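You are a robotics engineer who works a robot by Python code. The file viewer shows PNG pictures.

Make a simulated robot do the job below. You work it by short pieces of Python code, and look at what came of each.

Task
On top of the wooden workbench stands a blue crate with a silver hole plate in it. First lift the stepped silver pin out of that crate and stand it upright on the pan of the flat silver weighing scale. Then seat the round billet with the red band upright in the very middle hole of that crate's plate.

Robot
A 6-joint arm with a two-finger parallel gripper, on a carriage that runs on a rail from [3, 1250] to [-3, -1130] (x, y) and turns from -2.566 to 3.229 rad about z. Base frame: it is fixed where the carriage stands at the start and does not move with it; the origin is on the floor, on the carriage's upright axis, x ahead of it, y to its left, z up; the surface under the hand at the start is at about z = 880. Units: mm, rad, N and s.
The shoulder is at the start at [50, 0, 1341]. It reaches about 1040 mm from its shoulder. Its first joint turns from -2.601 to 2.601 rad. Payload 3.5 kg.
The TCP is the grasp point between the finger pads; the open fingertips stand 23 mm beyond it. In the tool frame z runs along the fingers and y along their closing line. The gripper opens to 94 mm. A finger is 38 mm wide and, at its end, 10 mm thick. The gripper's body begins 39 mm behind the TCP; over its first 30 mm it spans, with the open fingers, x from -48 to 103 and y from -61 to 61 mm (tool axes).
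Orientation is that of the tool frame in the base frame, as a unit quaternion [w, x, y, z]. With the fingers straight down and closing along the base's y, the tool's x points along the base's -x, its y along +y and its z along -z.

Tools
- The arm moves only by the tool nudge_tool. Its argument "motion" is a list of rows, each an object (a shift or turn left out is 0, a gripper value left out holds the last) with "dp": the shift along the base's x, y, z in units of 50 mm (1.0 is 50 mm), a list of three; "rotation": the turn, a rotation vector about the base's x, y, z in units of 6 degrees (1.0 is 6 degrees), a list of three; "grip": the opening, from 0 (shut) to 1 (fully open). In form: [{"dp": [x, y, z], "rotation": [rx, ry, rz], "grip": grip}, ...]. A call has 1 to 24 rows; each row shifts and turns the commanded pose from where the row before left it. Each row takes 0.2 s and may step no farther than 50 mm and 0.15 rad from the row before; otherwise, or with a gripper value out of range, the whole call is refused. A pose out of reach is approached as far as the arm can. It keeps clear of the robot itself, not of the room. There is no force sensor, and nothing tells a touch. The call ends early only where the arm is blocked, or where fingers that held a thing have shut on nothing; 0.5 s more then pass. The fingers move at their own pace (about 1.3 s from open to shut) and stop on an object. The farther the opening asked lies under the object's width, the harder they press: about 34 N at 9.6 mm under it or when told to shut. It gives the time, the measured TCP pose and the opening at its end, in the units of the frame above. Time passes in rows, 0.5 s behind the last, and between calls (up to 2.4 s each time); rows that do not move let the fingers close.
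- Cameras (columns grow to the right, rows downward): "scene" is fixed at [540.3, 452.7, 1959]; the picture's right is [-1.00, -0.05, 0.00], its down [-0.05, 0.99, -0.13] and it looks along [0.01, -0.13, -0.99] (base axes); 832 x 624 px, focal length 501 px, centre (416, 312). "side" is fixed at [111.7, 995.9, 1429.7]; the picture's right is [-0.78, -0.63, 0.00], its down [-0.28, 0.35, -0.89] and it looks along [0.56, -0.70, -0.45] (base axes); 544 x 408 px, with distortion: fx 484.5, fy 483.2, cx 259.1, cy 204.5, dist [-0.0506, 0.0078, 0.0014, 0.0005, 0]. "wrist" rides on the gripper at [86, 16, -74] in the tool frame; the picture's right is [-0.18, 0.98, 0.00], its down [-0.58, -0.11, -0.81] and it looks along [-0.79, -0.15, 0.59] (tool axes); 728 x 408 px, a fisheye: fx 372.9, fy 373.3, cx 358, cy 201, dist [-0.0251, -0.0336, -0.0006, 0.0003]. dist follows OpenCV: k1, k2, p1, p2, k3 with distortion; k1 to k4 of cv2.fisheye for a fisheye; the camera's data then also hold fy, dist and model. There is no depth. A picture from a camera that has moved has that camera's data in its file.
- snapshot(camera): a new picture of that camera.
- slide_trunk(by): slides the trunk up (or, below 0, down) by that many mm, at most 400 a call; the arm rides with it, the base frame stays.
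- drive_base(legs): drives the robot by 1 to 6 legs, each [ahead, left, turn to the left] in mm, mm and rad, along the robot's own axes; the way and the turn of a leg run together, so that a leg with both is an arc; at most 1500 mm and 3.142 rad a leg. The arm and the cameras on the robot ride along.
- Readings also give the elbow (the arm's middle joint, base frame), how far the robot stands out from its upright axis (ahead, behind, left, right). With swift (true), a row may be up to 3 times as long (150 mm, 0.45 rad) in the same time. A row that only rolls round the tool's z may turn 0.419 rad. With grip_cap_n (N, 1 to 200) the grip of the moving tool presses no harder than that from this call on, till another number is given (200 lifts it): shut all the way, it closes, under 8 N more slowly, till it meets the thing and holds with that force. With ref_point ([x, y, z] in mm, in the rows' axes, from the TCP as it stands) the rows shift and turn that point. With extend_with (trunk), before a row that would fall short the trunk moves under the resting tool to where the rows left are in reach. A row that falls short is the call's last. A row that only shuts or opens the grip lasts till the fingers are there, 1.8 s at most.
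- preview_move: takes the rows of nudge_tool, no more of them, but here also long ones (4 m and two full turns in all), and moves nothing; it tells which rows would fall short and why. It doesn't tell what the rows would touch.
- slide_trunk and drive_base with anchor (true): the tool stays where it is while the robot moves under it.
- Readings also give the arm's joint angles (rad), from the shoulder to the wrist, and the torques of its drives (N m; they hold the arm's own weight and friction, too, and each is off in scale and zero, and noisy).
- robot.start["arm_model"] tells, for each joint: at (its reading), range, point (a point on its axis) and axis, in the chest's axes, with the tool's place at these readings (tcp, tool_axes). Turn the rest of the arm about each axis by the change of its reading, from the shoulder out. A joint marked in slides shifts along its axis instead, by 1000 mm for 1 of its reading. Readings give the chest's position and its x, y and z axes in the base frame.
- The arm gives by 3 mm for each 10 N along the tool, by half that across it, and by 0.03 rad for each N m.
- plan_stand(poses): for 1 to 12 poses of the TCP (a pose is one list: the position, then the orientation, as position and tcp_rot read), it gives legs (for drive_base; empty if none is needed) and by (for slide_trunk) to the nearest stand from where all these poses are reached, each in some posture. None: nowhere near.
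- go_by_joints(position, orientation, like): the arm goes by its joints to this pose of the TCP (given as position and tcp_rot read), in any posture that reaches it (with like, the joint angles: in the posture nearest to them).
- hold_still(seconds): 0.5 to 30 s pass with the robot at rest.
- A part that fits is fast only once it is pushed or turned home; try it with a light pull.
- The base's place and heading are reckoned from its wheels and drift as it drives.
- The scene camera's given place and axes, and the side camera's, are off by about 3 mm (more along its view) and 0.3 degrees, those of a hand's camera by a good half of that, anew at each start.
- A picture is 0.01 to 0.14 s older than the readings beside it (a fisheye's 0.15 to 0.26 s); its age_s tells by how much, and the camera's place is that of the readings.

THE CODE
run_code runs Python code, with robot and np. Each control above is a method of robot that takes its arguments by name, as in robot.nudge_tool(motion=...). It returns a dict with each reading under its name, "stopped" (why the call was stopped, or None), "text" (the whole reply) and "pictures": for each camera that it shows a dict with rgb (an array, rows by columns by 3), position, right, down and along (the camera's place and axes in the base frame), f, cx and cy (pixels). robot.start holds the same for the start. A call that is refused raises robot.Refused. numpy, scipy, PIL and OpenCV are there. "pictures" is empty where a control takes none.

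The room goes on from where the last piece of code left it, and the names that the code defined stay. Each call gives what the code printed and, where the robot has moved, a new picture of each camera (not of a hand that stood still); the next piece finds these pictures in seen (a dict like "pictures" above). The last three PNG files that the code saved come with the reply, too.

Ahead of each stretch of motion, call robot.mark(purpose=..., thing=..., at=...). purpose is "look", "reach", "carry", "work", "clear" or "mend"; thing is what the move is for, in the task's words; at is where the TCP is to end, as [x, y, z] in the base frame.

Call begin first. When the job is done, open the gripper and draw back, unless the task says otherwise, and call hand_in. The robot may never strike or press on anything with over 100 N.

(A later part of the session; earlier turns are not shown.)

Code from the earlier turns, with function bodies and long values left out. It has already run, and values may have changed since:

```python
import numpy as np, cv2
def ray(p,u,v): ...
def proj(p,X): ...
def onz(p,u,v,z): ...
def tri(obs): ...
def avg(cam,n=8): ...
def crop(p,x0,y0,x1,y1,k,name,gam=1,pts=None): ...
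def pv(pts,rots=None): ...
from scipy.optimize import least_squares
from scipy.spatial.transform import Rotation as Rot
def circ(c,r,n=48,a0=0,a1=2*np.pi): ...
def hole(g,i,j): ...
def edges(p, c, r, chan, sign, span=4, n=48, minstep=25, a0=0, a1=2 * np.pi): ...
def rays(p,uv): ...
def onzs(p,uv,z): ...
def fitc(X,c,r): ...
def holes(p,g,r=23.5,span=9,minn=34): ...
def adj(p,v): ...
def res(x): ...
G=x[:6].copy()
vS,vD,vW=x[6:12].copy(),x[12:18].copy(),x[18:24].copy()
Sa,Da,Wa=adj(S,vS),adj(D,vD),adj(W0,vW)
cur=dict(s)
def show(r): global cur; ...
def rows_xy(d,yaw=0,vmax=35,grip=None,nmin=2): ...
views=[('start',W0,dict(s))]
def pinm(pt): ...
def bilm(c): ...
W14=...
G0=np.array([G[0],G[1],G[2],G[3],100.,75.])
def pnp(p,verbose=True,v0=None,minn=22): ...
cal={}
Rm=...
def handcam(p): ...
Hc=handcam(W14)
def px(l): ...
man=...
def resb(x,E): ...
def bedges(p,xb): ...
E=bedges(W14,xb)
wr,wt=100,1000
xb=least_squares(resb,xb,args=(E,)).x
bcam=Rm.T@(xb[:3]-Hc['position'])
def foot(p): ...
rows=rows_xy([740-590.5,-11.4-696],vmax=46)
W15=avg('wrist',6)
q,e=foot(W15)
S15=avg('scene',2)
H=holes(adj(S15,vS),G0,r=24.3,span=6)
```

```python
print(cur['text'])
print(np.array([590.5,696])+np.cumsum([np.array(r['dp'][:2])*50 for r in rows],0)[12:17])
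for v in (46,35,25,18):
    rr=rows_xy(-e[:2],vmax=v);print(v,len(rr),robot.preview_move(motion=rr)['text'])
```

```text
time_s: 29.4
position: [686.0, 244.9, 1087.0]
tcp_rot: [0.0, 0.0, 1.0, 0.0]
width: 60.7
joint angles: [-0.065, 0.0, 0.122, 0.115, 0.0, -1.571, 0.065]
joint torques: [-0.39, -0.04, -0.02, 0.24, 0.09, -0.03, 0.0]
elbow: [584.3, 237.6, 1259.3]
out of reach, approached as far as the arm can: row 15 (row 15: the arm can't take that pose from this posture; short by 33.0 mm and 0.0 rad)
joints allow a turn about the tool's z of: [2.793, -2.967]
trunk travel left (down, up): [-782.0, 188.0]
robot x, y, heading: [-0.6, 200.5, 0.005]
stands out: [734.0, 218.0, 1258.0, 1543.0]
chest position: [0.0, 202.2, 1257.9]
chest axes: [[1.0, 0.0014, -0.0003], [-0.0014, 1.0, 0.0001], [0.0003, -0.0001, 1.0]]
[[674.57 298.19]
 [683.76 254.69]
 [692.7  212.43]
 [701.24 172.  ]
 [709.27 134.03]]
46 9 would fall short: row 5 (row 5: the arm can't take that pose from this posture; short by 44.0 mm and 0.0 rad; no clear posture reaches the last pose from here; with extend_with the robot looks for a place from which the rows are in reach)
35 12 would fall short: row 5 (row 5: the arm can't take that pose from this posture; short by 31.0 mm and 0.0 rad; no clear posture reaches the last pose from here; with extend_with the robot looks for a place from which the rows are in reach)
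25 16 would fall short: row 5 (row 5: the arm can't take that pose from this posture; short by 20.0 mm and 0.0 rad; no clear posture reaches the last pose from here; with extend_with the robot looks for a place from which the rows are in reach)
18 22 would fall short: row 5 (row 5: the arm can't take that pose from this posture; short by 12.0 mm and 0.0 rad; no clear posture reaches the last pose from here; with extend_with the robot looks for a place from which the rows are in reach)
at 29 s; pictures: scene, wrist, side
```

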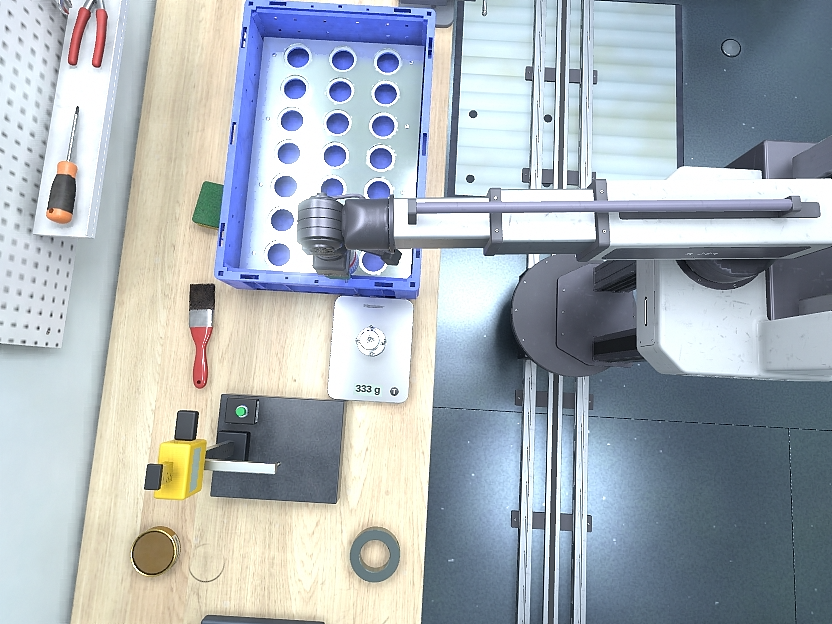

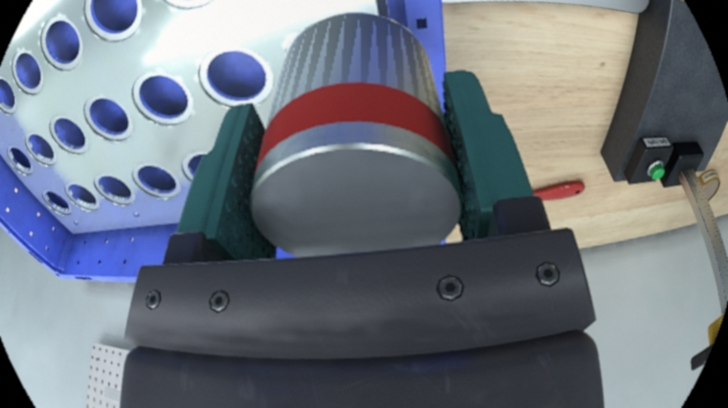

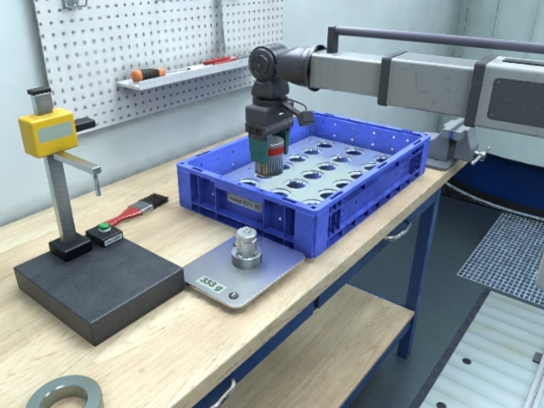

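```python
import copy
for dz in(-3,-2,-1.5,-1,-.5,-.2,0,.2,.5,1,1.5,2,3):
    rr=rows_xy(-e[:2],vmax=40);rr[0]['dp'][2]=dz/50
    print(dz,len(rr),robot.preview_move(motion=rr)['text'][:150])
print(robot.preview_move(motion=[{'dp':[-e[0]/50,-e[1]/50,0]}])['text'])
print(robot.preview_move(motion=[{'dp':[0,0,0]}]*10)['text'])
print(robot.preview_move(motion=rows_xy([53.5,0],vmax=25))['text'])
print(robot.preview_move(motion=rows_xy([53.5,100],vmax=15))['text'])
```

```text
-3 10 would fall short: row 1, 5 (row 1: the arm can't take that pose from this posture; short by 6.0 mm and 0.0 rad; no clear posture reaches the last pose
-2 10 would fall short: row 1, 5 (row 1: the arm can't take that pose from this posture; short by 5.0 mm and 0.0 rad; no clear posture reaches the last pose
-1.5 10 would fall short: row 2 (row 2: the arm can't take that pose from this posture; short by 10.0 mm and 0.0 rad; no clear posture reaches the last pose f
-1 10 would fall short: row 3 (row 3: the arm can't take that pose from this posture; short by 30.0 mm and 0.0 rad; no clear posture reaches the last pose f
-0.5 10 would fall short: row 3 (row 3: the arm can't take that pose from this posture; short by 10.0 mm and 0.0 rad; no clear posture reaches the last pose f
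-0.2 10 would fall short: row 4 (row 4: the arm can't take that pose from this posture; short by 24.0 mm and 0.0 rad; no clear posture reaches the last pose f
0 10 would fall short: row 5 (row 5: the arm can't take that pose from this posture; short by 39.0 mm and 0.0 rad; no clear posture reaches the last pose f
0.2 10 would fall short: row 5 (row 5: the arm can't take that pose from this posture; short by 30.0 mm and 0.0 rad; no clear posture reaches the last pose f
0.5 10 would fall short: row 5 (row 5: the arm can't take that pose from this posture; short by 20.0 mm and 0.0 rad; no clear posture reaches the last pose f
1 10 would fall short: row 5 (row 5: the arm can't take that pose from this posture; short by 10.0 mm and 0.0 rad; no clear posture reaches the last pose f
1.5 10 every row is in reach
2 10 every row is in reach
3 10 every row is in reach
would fall short: row 1 (row 1: the arm can't take that pose from this posture; short by 88.0 mm and 0.0 rad; no clear posture reaches the last pose from here; with extend_with the robot looks for a place from which the rows are in reach)
every row is in reach
every row is in reach
would fall short: row 5 (row 5: the arm can't take that pose from this posture; short by 14.0 mm and 0.0 rad; no clear posture reaches the last pose from here; with extend_with the robot looks for a place from which the rows are in reach)
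at 29 s; pictures: scene, wrist, side
```

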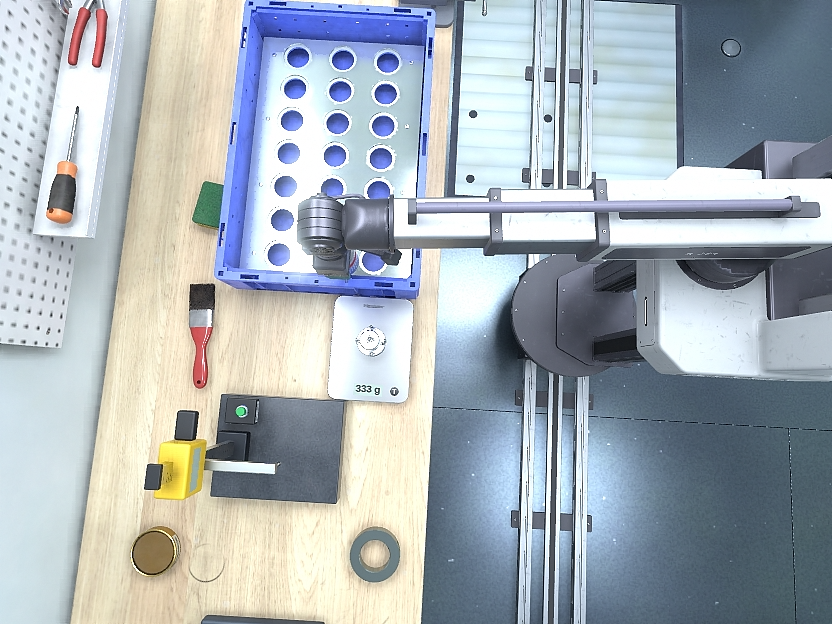

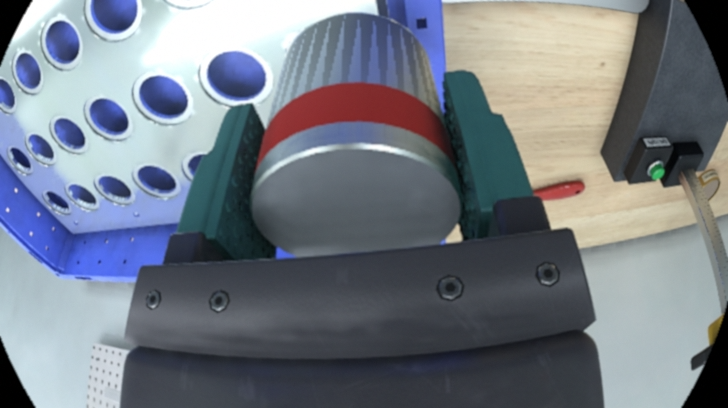

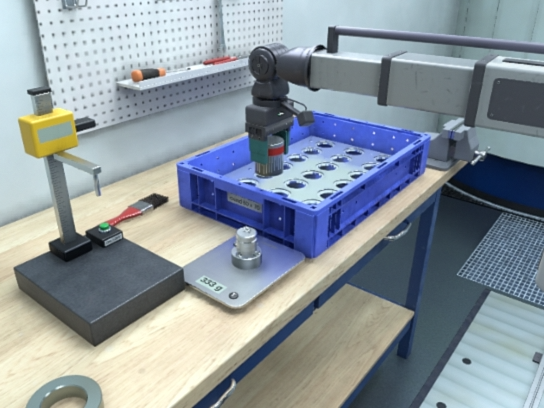

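```python
def okdz(rr0,rng=np.arange(-3,6.01,.25)):
    ok=[]
    for dz in rng:
        rr=copy.deepcopy(rr0);rr[0]['dp'][2]=float(dz/50)
        if robot.preview_move(motion=rr)['text'].startswith('every'): ok.append(float(dz))
    return ok
print(okdz(rows_xy(-e[:2],vmax=40)))
print(okdz(rows_xy(-e[:2],vmax=18)))
```

```text
[1.25, 1.5, 1.75, 2.0, 2.25, 2.5, 2.75, 3.0]
[0.75, 1.0, 1.25, 1.5, 1.75, 2.0, 2.25, 2.5, 2.75, 3.0, 3.25]
at 29 s; pictures: scene, wrist, side
```

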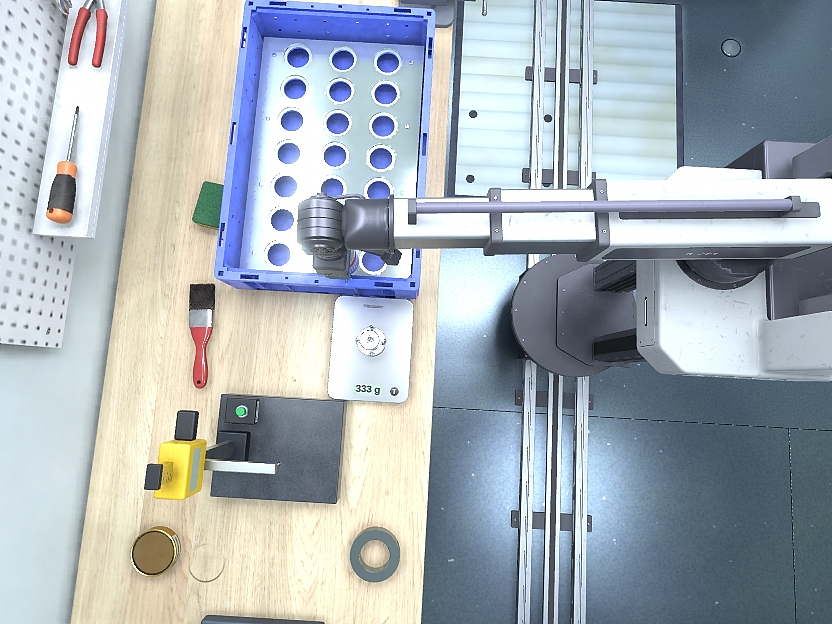

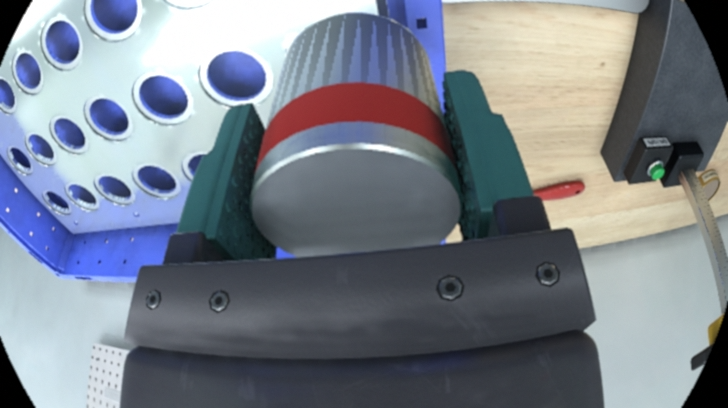

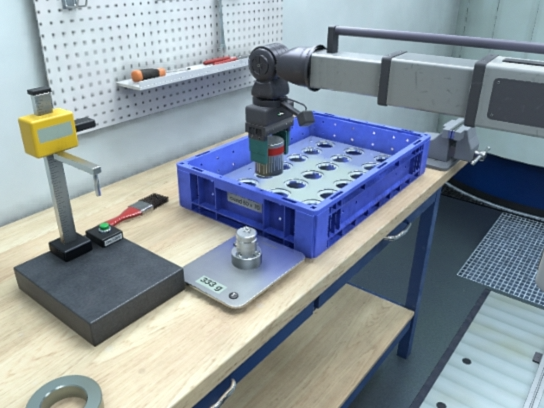

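```python
rr=rows_xy([53.6,-257.0],vmax=36);rr[0]['dp'][2]=2/50
pvw=robot.preview_move(motion=rr)['text'];print(pvw)
if pvw.startswith('every'):
    robot.mark(purpose='carry',thing='round billet with the red band',at=[740,-11.8,975])
    show(robot.nudge_tool(motion=rr));print('out of reach' in cur['text'])
    W16=avg('wrist',6);q,e=foot(W16)
    if np.hypot(*e[:2])<6:
        show(robot.slide_trunk(by=-float(round(e[2]-10,1))))
        W17=avg('wrist',6);q,e=foot(W17)
        c=hole(G0,0,0)
        crop(W17,0,0,728,408,2,'a.png',1,proj(q,np.vstack([circ(hole(G0,i,j),24.5) for i in(0,1) for j in range(-3,4)]+[circ(c+[0,0,3],31)])))
```

```text
every row is in reach
t 32.0 pos [740.7, -13.2, 1086.3] rot [0.0, 0.0, 1.0, 0.0] w 60.7 stopped None
  q [0.304, 0.0, 0.164, 0.159, 0.0, -1.571, -0.304] tau [-0.4, -0.04, -0.43, -0.54, -0.04, 0.01, 0.03] base [-0.6, 200.6, 0.005] chest [0.1, 202.2, 1257.9]
False
wrist noise 3.4862213304355407
5 holes; dpos [0.18 0.48 1.11] drot [ 0.09  0.01 -0.12] r 24.52 med 0.15 cam [ 653.28    4.68 1161.81]
  foot - hole [ -0.49   1.86 111.42] tilt deg [0.05 0.1  0.07]
t 33.7 pos [740.1, -12.0, 986.1] rot [0.0, 0.0, 1.0, 0.0] w 60.7 stopped None
  q [0.304, 0.0, 0.164, 0.159, 0.0, -1.571, -0.304] tau [-0.36, -0.04, 0.1, -0.41, 0.03, -0.08, 0.01] base [-0.6, 200.5, 0.005] chest [1.2, 201.7, 1158.0]
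wrist noise 4.758469877306562
7 holes; dpos [-0.29 -1.7  -0.31] drot [ 0.01  0.09 -0.07] r 24.62 med 0.16 cam [ 653.71    2.1  1059.39]
  foot - hole [-0.22 -0.82  8.89] tilt deg [-0.01  0.18  0.1 ]
at 34 s; pictures: scene, wrist, side, a.png
```

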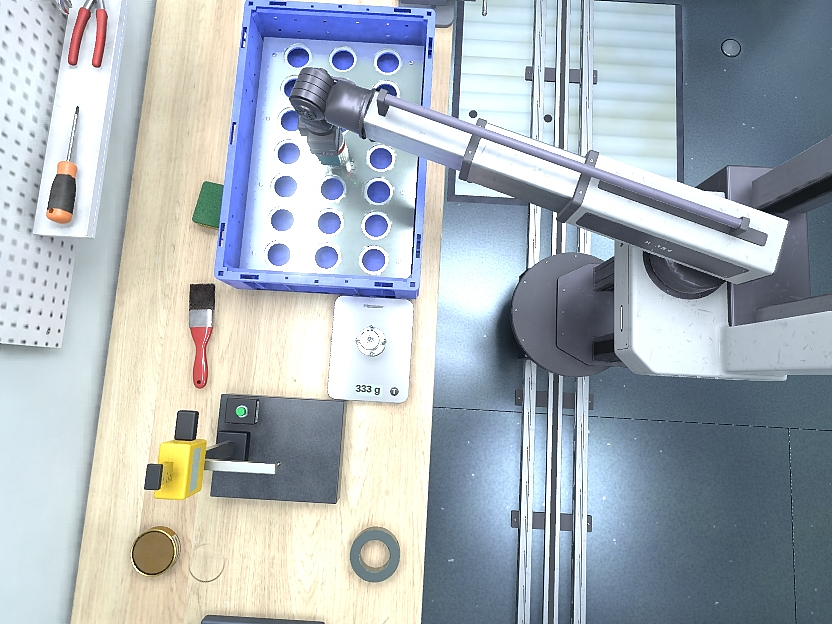

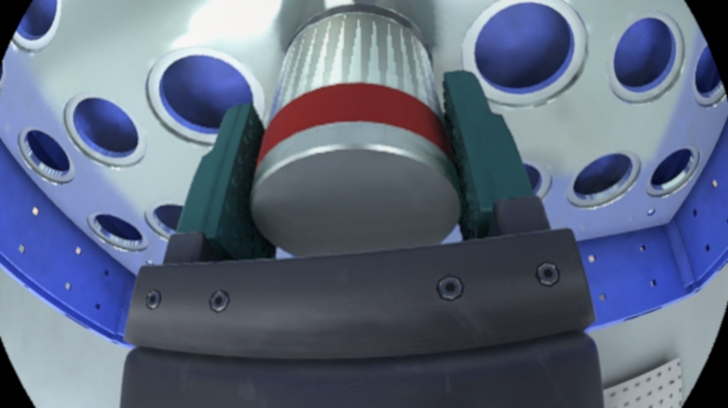

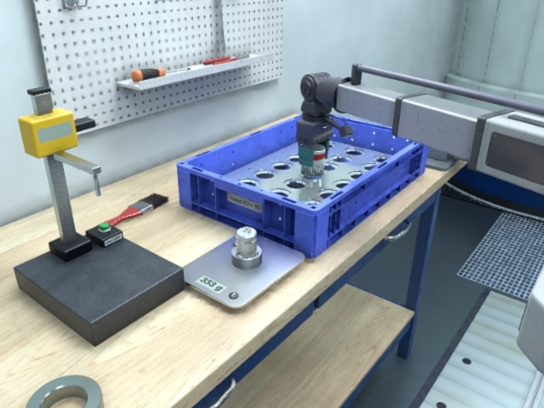

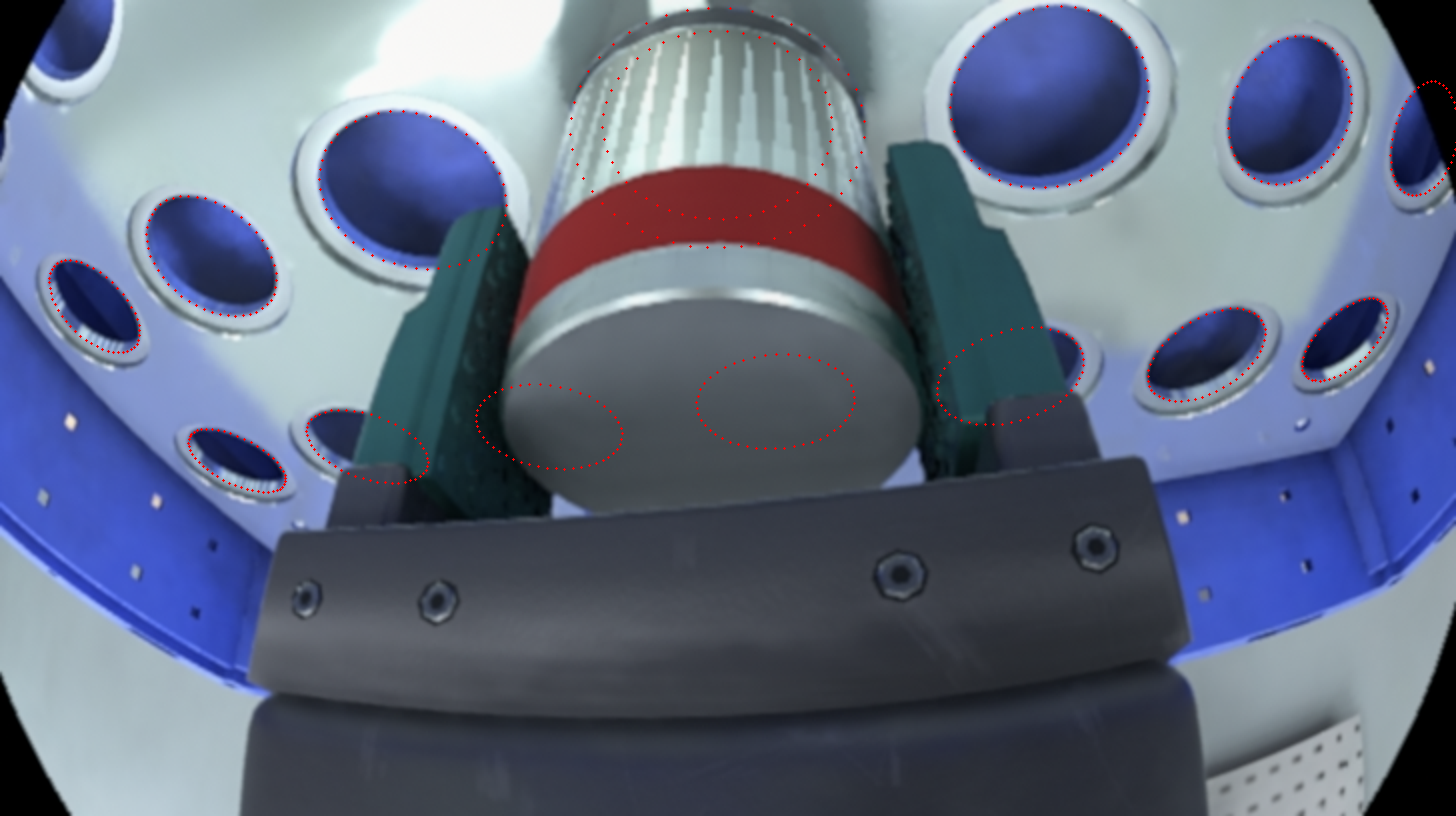

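```python
show(robot.hold_still(seconds=0.5))
W18=avg('wrist',8);q,e=foot(W18)
E2=bedges(W18,xb)
for k,z in(('b1',xb[3]),('b2',xb[4])):
    print(k,len(E2[k]),fitc(onzs(Hc,E2[k],xb[2]+z),xb[:2],30)[0],fitc(onzs(Hc,E[k],xb[2]+z),xb[:2],30)[0])
crop(W18,260,0,460,110,6,'a.png',1,proj(q,circ(hole(G0,0,0)+[0,0,3],31)))
print(okdz(rows_xy(-e[:2],nmin=6),np.arange(-3,4.1,.5)))
```

```text
t 34.2 pos [740.1, -11.9, 986.1] rot [0.0, 0.0, 1.0, 0.0] w 60.7 stopped None
  q [0.304, 0.0, 0.164, 0.159, 0.0, -1.571, -0.304] tau [-0.03, -0.04, -0.09, 0.0, 0.02, -0.03, 0.0] base [-0.6, 200.6, 0.005] chest [1.3, 201.7, 1158.0]
wrist noise 4.748380759816318
8 holes; dpos [ 0.11 -1.83  0.58] drot [ 0.03  0.02 -0.08] r 24.63 med 0.18 cam [ 654.21    2.07 1060.18]
  foot - hole [ 0.45 -0.81  9.79] tilt deg [0.   0.11 0.1 ]
b1 60 [-0.57 -2.41 29.99] [-0.78 -2.36 29.85]
b2 60 [-0.49 -2.42 30.08] [-0.48 -2.42 30.12]
[-3.0, -2.5, -2.0, -1.5, -1.0, -0.5, 0.0, 0.5, 1.0, 1.5, 2.0, 2.5]
at 34 s; pictures: scene, wrist, side, a.png
```

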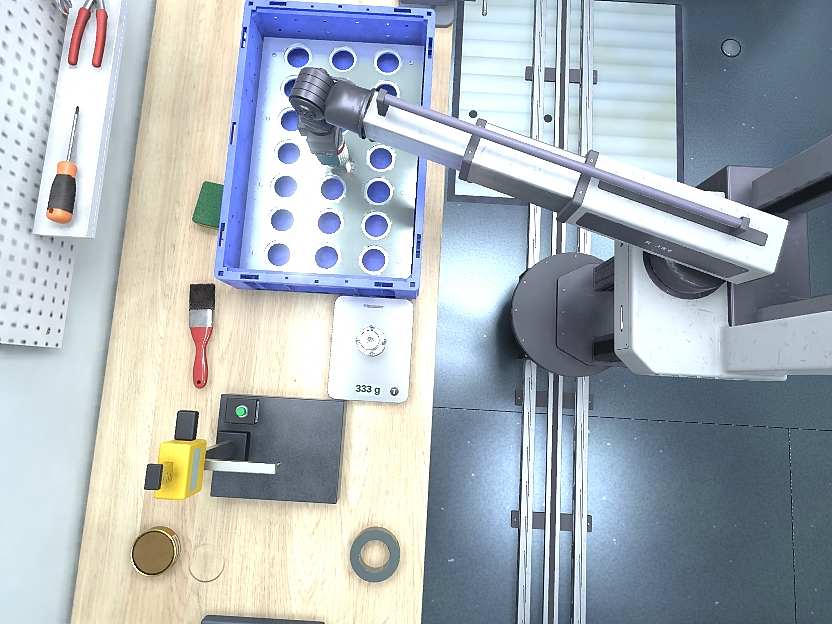

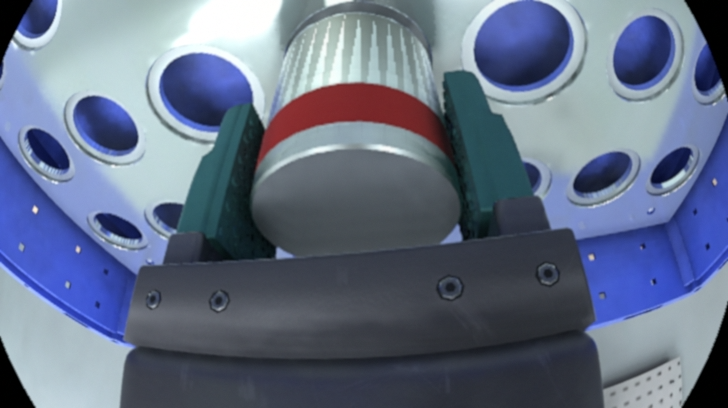

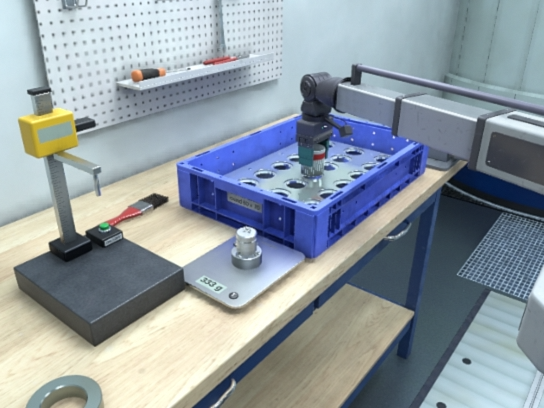

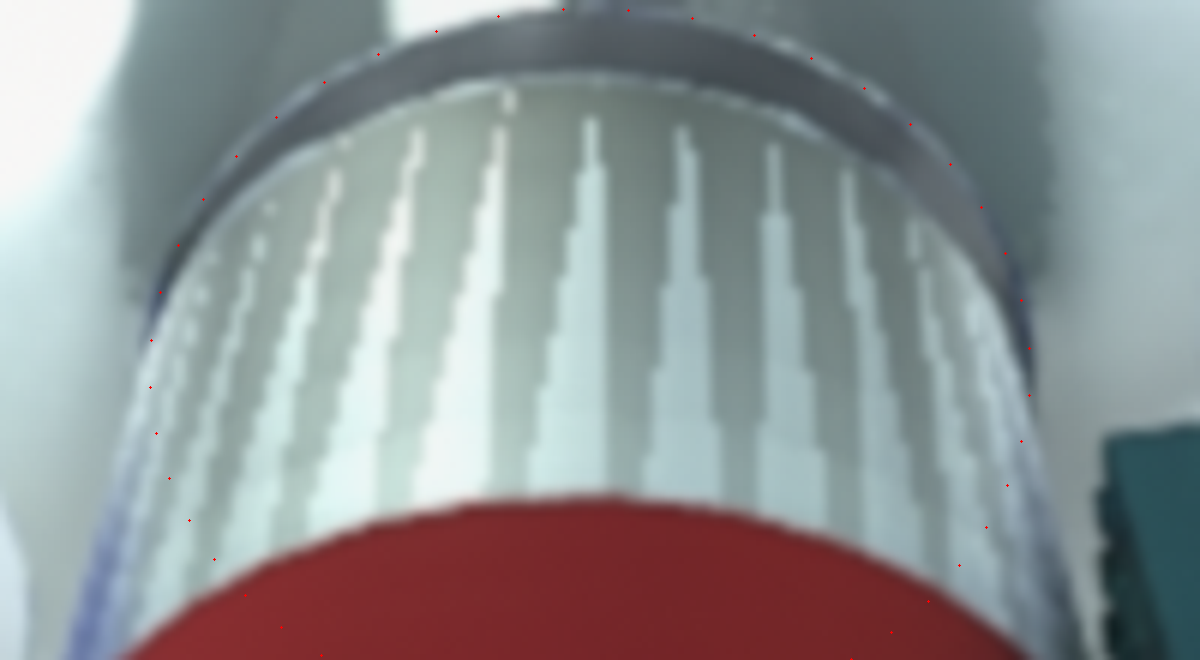

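```python
robot.mark(purpose='carry',thing='round billet with the red band',at=[739.7,-11.1,975])
show(robot.nudge_tool(motion=[{'dp':[-0.4/50,0.8/50,0]},{'dp':[0,0,0]}]))
W19=avg('wrist',8);q,e=foot(W19)
if np.hypot(*e[:2])<0.7:
    show(robot.slide_trunk(by=-float(round(e[2]+1.0,1))))
    W20=avg('wrist',8);q,e=foot(W20)
    E2=bedges(W20,xb)
    for k,z in(('b1',xb[3]),('b2',xb[4])): print(k,len(E2[k]),fitc(onzs(Hc,E2[k],xb[2]+z),xb[:2],30)[0])
    crop(W20,260,0,460,110,6,'a.png',1,proj(q,circ(hole(G0,0,0)+[0,0,3],31)))
```

```text
t 35.1 pos [739.0, -13.0, 985.3] rot [0.0, 0.0, 1.0, 0.0] w 60.7 stopped None
  q [0.304, 0.0, 0.164, 0.157, 0.0, -1.571, -0.304] tau [0.02, -0.04, 0.02, 0.08, 0.02, 0.0, 0.0] base [-0.6, 200.6, 0.005] chest [1.3, 201.8, 1158.0]
wrist noise 4.889106635660796
8 holes; dpos [ 1.14 -1.2   0.54] drot [ 0.03 -0.07 -0.11] r 24.62 med 0.18 cam [ 653.44    3.1  1060.14]
  foot - hole [-0.31  0.15  9.77] tilt deg [-0.02  0.1   0.09]
t 36.0 pos [736.5, -11.3, 978.9] rot [0.005, 0.0, 1.0, -0.007] w 60.5 stopped None
  q [0.302, 0.0, 0.162, 0.157, -0.01, -1.56, -0.302] tau [1.04, -0.04, 4.79, 4.74, 0.27, 0.43, -0.03] base [-0.6, 200.6, 0.005] chest [-2.7, 203.4, 1147.5]
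wrist noise 2.739033349323991
7 holes; dpos [-0.19 -0.57 -0.62] drot [ 0.02 -0.19 -0.03] r 24.64 med 0.16 cam [ 649.91    4.73 1050.58]
  foot - hole [-2.35 -0.19  1.52] tilt deg [-0.91 -0.58  0.08]
b1 60 [-1.01 -2.31 29.48]
b2 60 [-1.82 -2.34 29.56]
at 36 s; pictures: scene, wrist, side, a.png
```

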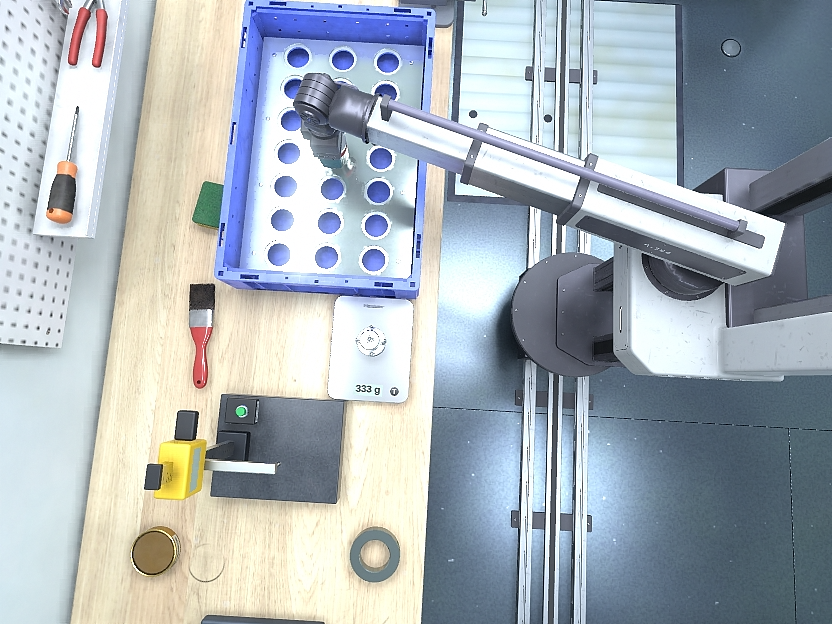

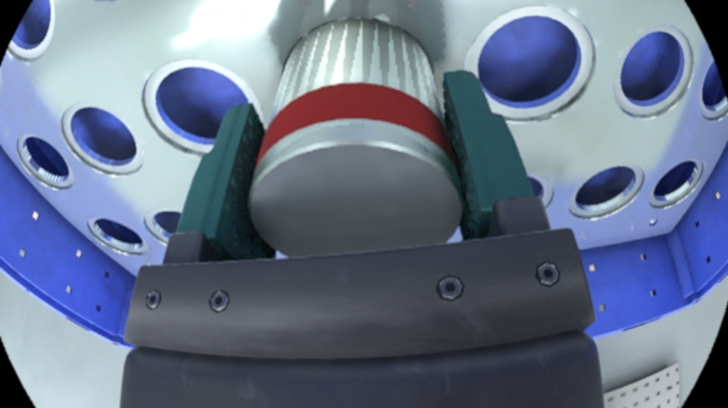

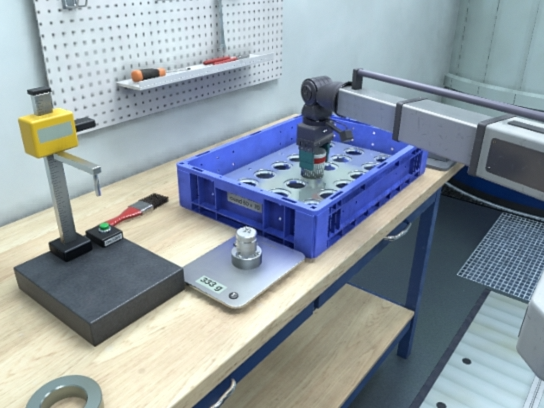

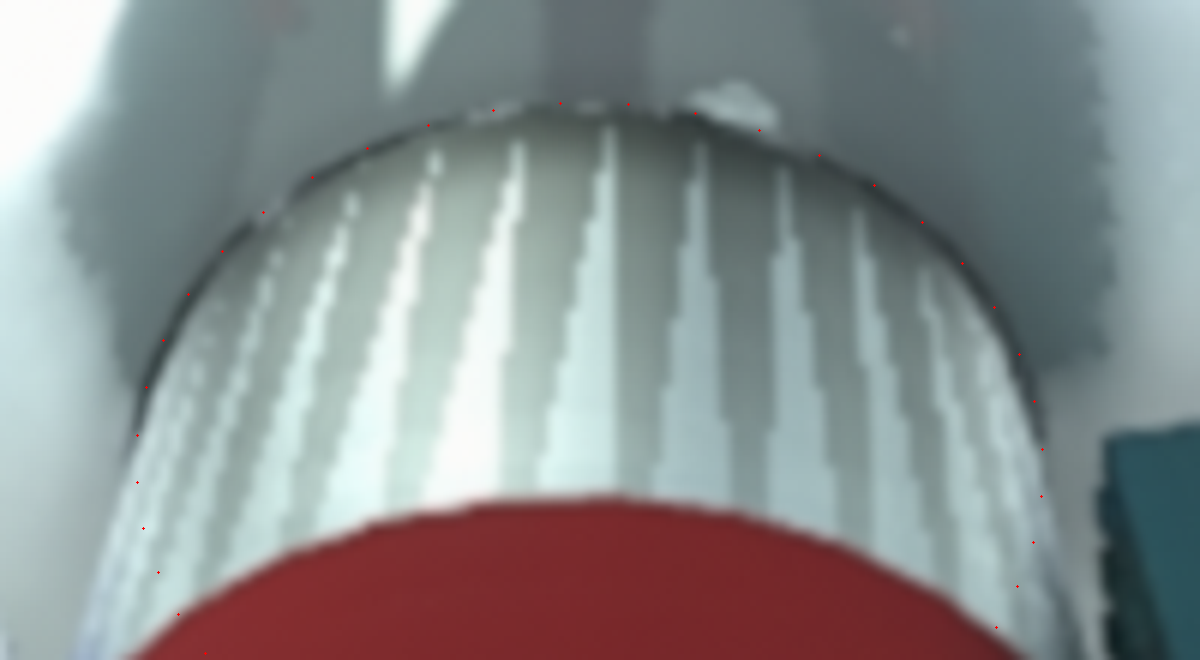

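```python
W21=avg('wrist',8);D21=avg('side',3);q,e=foot(W21)
def bframe(q,x):
    # camera expressed in the billet's frame (origin foot centre); x = foot xyz (rel. hole), rx, ry
    R=Rot.from_rotvec([x[3],x[4],0]).as_matrix();c=dict(q)
    c['position']=R.T@(q['position']-hole(G0,0,0)-x[:3])
    for k in('right','down','along'): c[k]=R.T@q[k]
    return c
crop(W21,180,0,560,300,3,'a.png',.8)
crop(D21,285,135,345,200,14,'b.png',1,proj(Da,bilm(hole(G0,0,0)+[0,0,70])))
```

```text
wrist noise 4.139241093909584
side noise 0.5393484679036472
7 holes; dpos [-0.21 -0.55 -0.64] drot [ 0.02 -0.2  -0.03] r 24.64 med 0.16 cam [ 649.89    4.75 1050.56]
  foot - hole [-2.35 -0.18  1.52] tilt deg [-0.91 -0.59  0.07]
at 36 s; pictures: a.png, b.png
```

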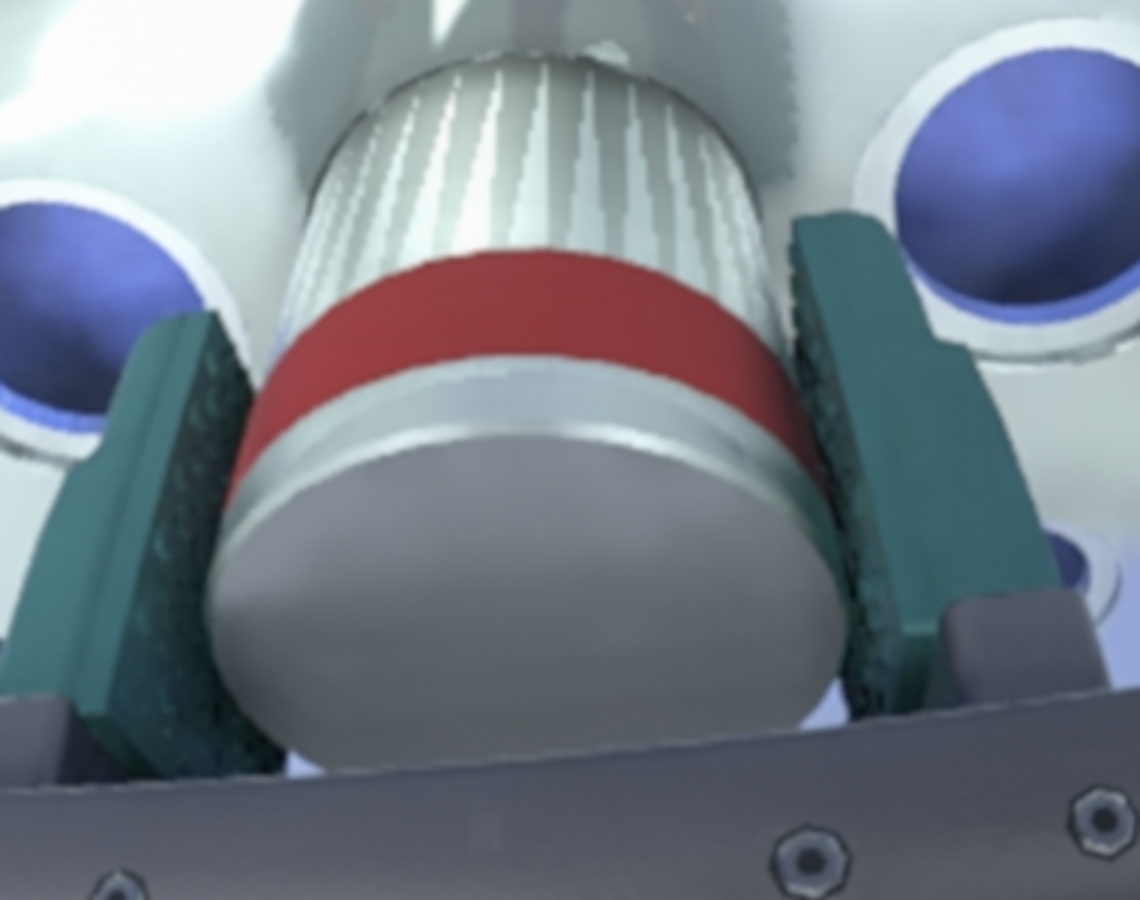

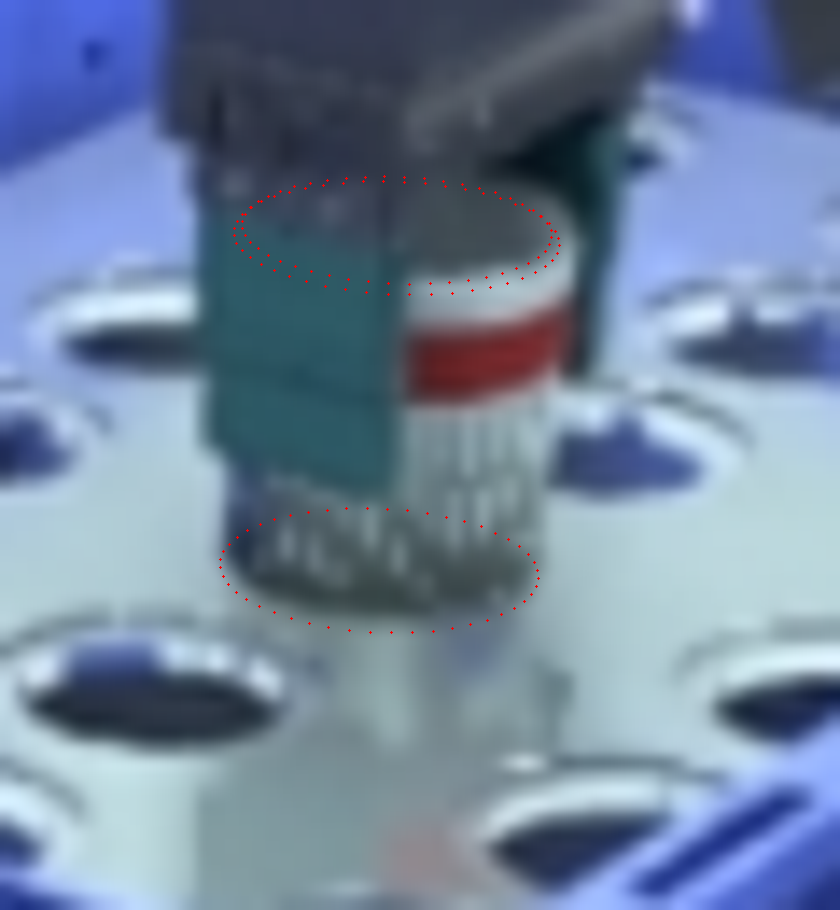

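```python
def bfit(p,q,x,extra=None,verbose=True):
    a=np.asarray(p['rgb'],float);gr=a.mean(2);x=np.array(x,float)
    for sp in(3,1.5,1.0):
        c=bframe(q,x);A=np.arctan2(c['position'][1],c['position'][0])
        EE={'b1':edges(c,[0,0,xb[3]],30.15,a[...,1],1,sp,60,15,A-1.05,A+1.05),
            'b2':edges(c,[0,0,xb[4]],30.15,a[...,1],-1,sp,60,15,A-1.05,A+1.05),
            'top':edges(c,[0,0,70],xb[6],gr,1,sp,40,15,A-.9,A+.7)}
        if extra is not None: EE['top']=np.vstack([EE['top'],extra])
        def res(x):
            c=bframe(q,x)
            return np.concatenate([np.linalg.norm(onzs(c,EE[k],z)[:,:2],axis=1)-r for k,z,r in(('b1',xb[3],30.15),('b2',xb[4],30.15),('top',70,xb[6])) if len(EE[k])])
        o=least_squares(res,x,x_scale=[1,1,1,.02,.02],loss='soft_l1',f_scale=.2);x=o.x
    if verbose: print('billet foot',x[:3],'tilt deg',np.degrees(x[3:]),'res %.2f'%np.std(o.fun),{k:len(v) for k,v in EE.items()})
    return x
q19,_=foot(W19);bfit(W19,q19,[0,0,9.8,0,0],man['top'][7:])
ex=px([(213,620),(232,690),(290,750),(838,655),(805,718)])
x21=bfit(W21,q,[0,0,1.5,-.015,-.055],ex)
c=bframe(q,x21)
crop(W21,180,0,560,300,3,'a.png',.8,proj(c,np.vstack([circ([0,0,.8],30),circ([0,0,xb[3]],30.15),circ([0,0,xb[4]],30.15),circ([0,0,70],xb[6])])))
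```

```text
8 holes; dpos [ 1.14 -1.2   0.54] drot [ 0.03 -0.07 -0.11] r 24.62 med 0.18 cam [ 653.44    3.1  1060.14]
  foot - hole [-0.31  0.15  9.77] tilt deg [-0.02  0.1   0.09]
billet foot [-0.2  -0.09  9.72] tilt deg [-0.22  0.1 ] res 0.08 {'b1': 59, 'b2': 60, 'top': 37}
billet foot [ 0.41 -0.25  1.97] tilt deg [-0.96 -3.15] res 0.07 {'b1': 58, 'b2': 60, 'top': 39}
at 36 s; pictures: a.png
```

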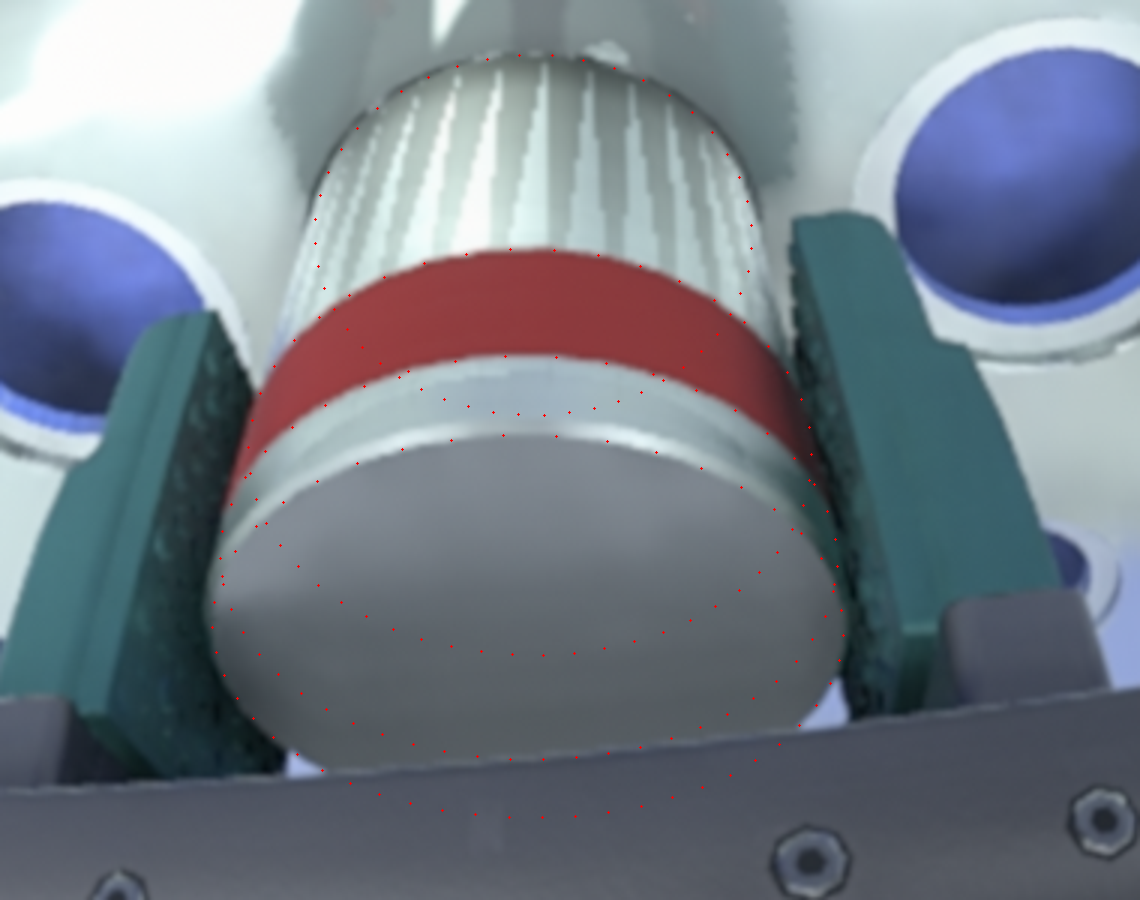

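```python
rr=rows_xy(np.array([-0.956,0.29])*3.0,nmin=4)
pvw=robot.preview_move(motion=rr)['text'];print(pvw)
if pvw.startswith('every'):
    robot.mark(purpose='work',thing='round billet with the red band',at=[736.5,-10.5,975.5])
    show(robot.nudge_tool(motion=rr))
    W22=avg('wrist',8);q,e=foot(W22)
    x22=bfit(W22,q,x21*[1,1,.5,.5,.7])
    c=bframe(q,x22)
    crop(W22,180,0,560,300,3,'a.png',.8,proj(c,np.vstack([circ([0,0,.8],30),circ([0,0,xb[3]],30.15),circ([0,0,xb[4]],30.15),circ([0,0,70],xb[6])])))
    crop(W22,260,0,460,110,6,'b.png',1,proj(q,circ(hole(G0,0,0)+[0,0,3],31)))
```

```text
every row is in reach
t 36.8 pos [736.2, -11.7, 976.8] rot [0.002, -0.001, 1.0, -0.002] w 60.4 stopped None
  q [0.304, 0.0, 0.162, 0.157, -0.002, -1.567, -0.304] tau [0.04, -0.04, -6.19, -5.72, 0.16, -1.06, 0.01] base [-0.6, 200.5, 0.005] chest [-2.3, 203.0, 1147.1]
wrist noise 5.996362583106271
8 holes; dpos [ 1.81 -1.03  1.6 ] drot [ 0.07 -0.04 -0.06] r 24.64 med 0.18 cam [ 650.21    3.27 1050.6 ]
  foot - hole [-2.84  0.02  0.74] tilt deg [-0.17 -0.22  0.11]
billet foot [ 0.1  -0.08  2.59] tilt deg [-0.24 -3.33] res 0.10 {'b1': 59, 'b2': 60, 'top': 33}
at 37 s; pictures: scene, wrist, side, a.png, b.png
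```

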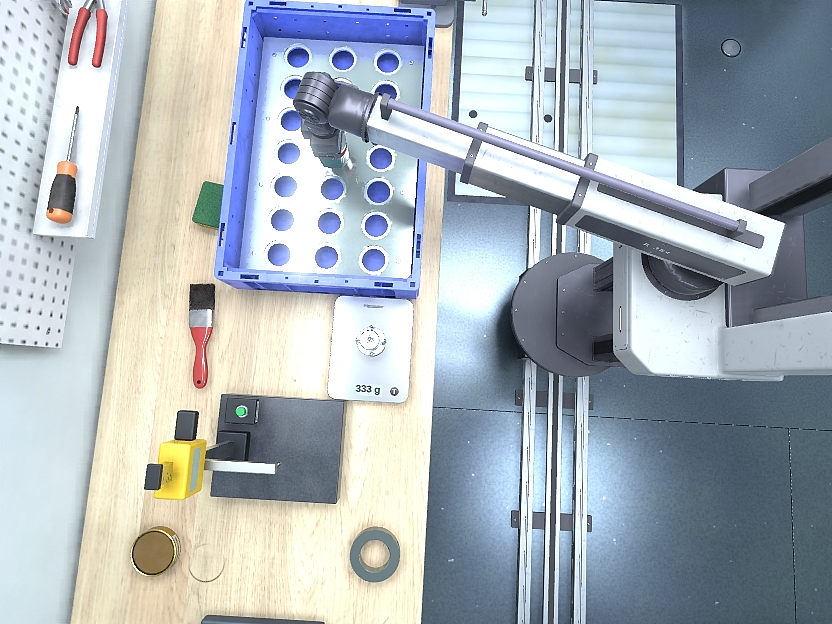

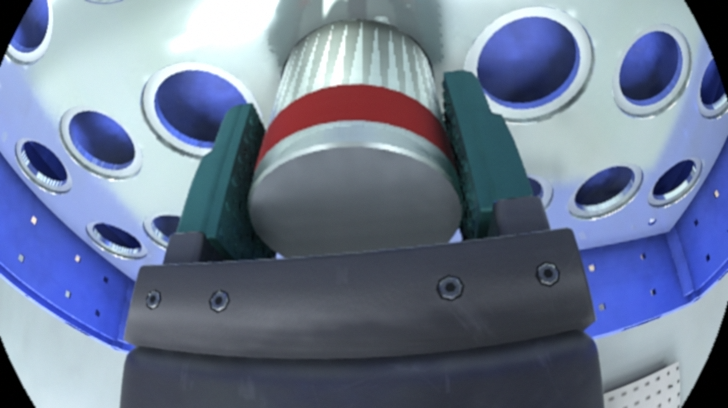

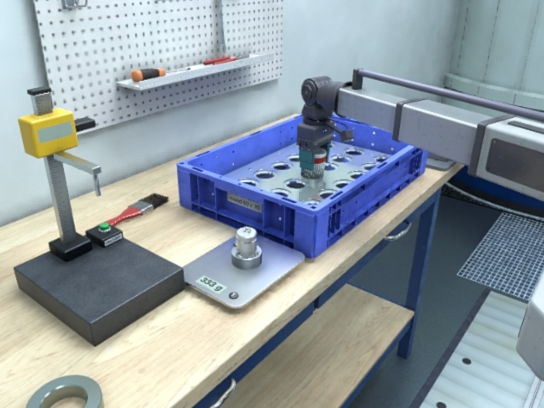

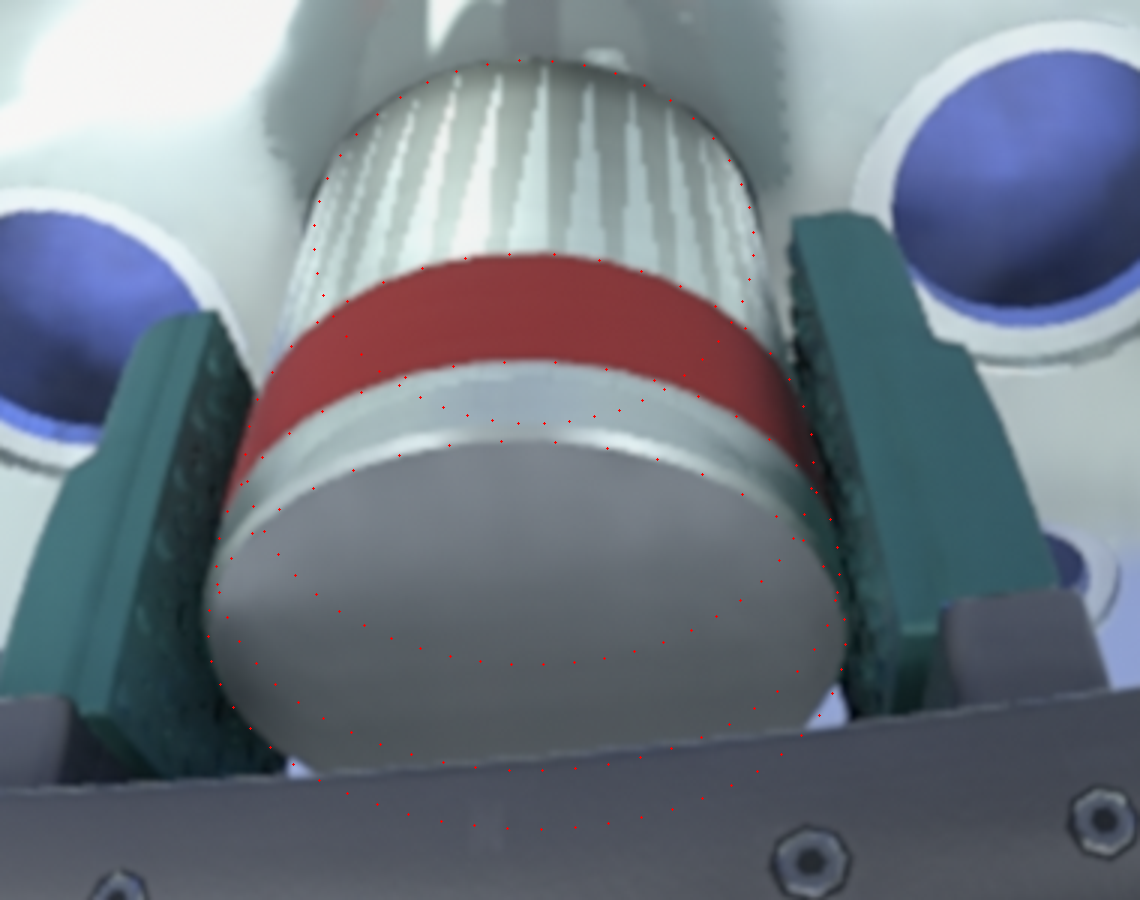

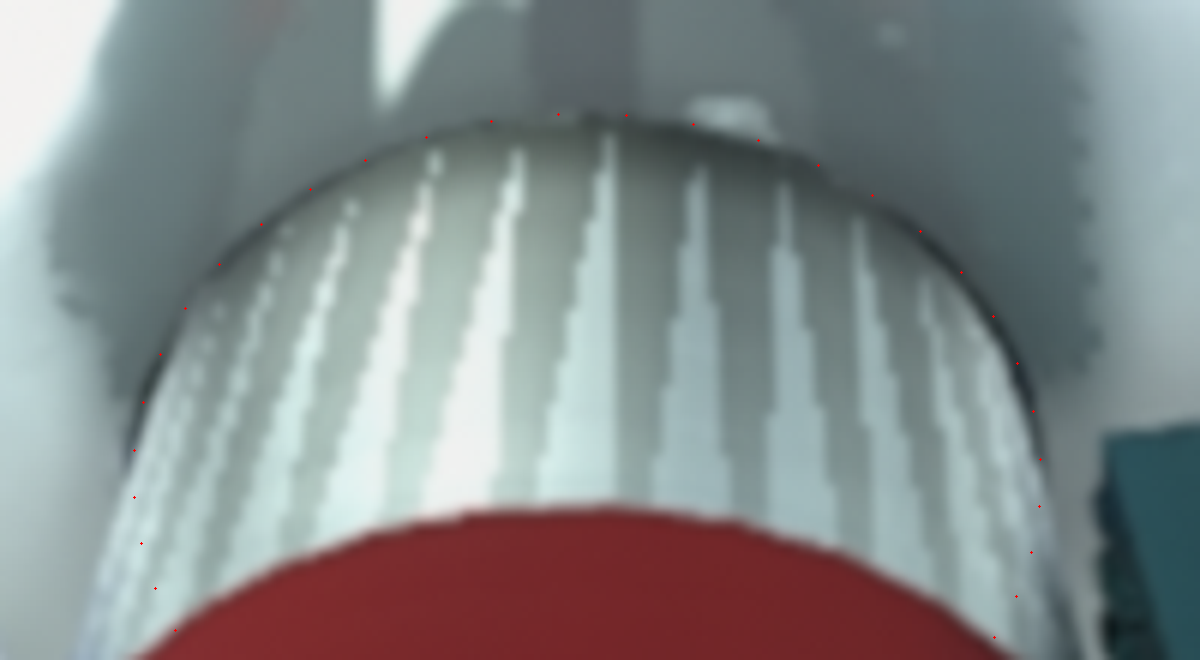

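```python
W23=avg('wrist',8);q,e=foot(W23)
def topx(p,q,x):
    a=np.asarray(p['rgb'],float);c=bframe(q,x);A=np.arctan2(c['position'][1],c['position'][0])
    return np.vstack([edges(c,[0,0,70],xb[6],a[...,0],-1,2.5,10,15,A+1.55,A+2.1),edges(c,[0,0,70],xb[6],a[...,0],-1,2.5,6,15,A-1.65,A-1.45)])
for p_,x_ in((W19,[0,0,9.8,0,0]),(W21,x21),(W23,x22)):
    q_=pnp(p_,False);t_=topx(p_,q_,np.array(x_));x23=bfit(p_,q_,x_,t_)
crop(W23,180,0,560,300,3,'a.png',.8,t_)
rr=[{'rotation':[0,float(3.2*a/6),0]} for a in(.15,.35,.35,.15)]
print(robot.preview_move(motion=rr,ref_point=[3,0,-51])['text'])
```

```text
wrist noise 5.506008405109984
8 holes; dpos [ 1.8  -1.06  1.61] drot [ 0.08 -0.04 -0.06] r 24.64 med 0.17 cam [ 650.2     3.24 1050.61]
  foot - hole [-2.84  0.01  0.75] tilt deg [-0.17 -0.22  0.11]
billet foot [-0.16  0.32  9.63] tilt deg [0.09 0.11] res 0.15 {'b1': 59, 'b2': 60, 'top': 47}
billet foot [0.42 0.02 2.64] tilt deg [-0.83 -3.54] res 0.11 {'b1': 59, 'b2': 60, 'top': 49}
billet foot [0.11 0.17 2.48] tilt deg [-0.03 -3.28] res 0.14 {'b1': 59, 'b2': 60, 'top': 49}
every row is in reach
at 37 s; pictures: scene, wrist, side, a.png
```

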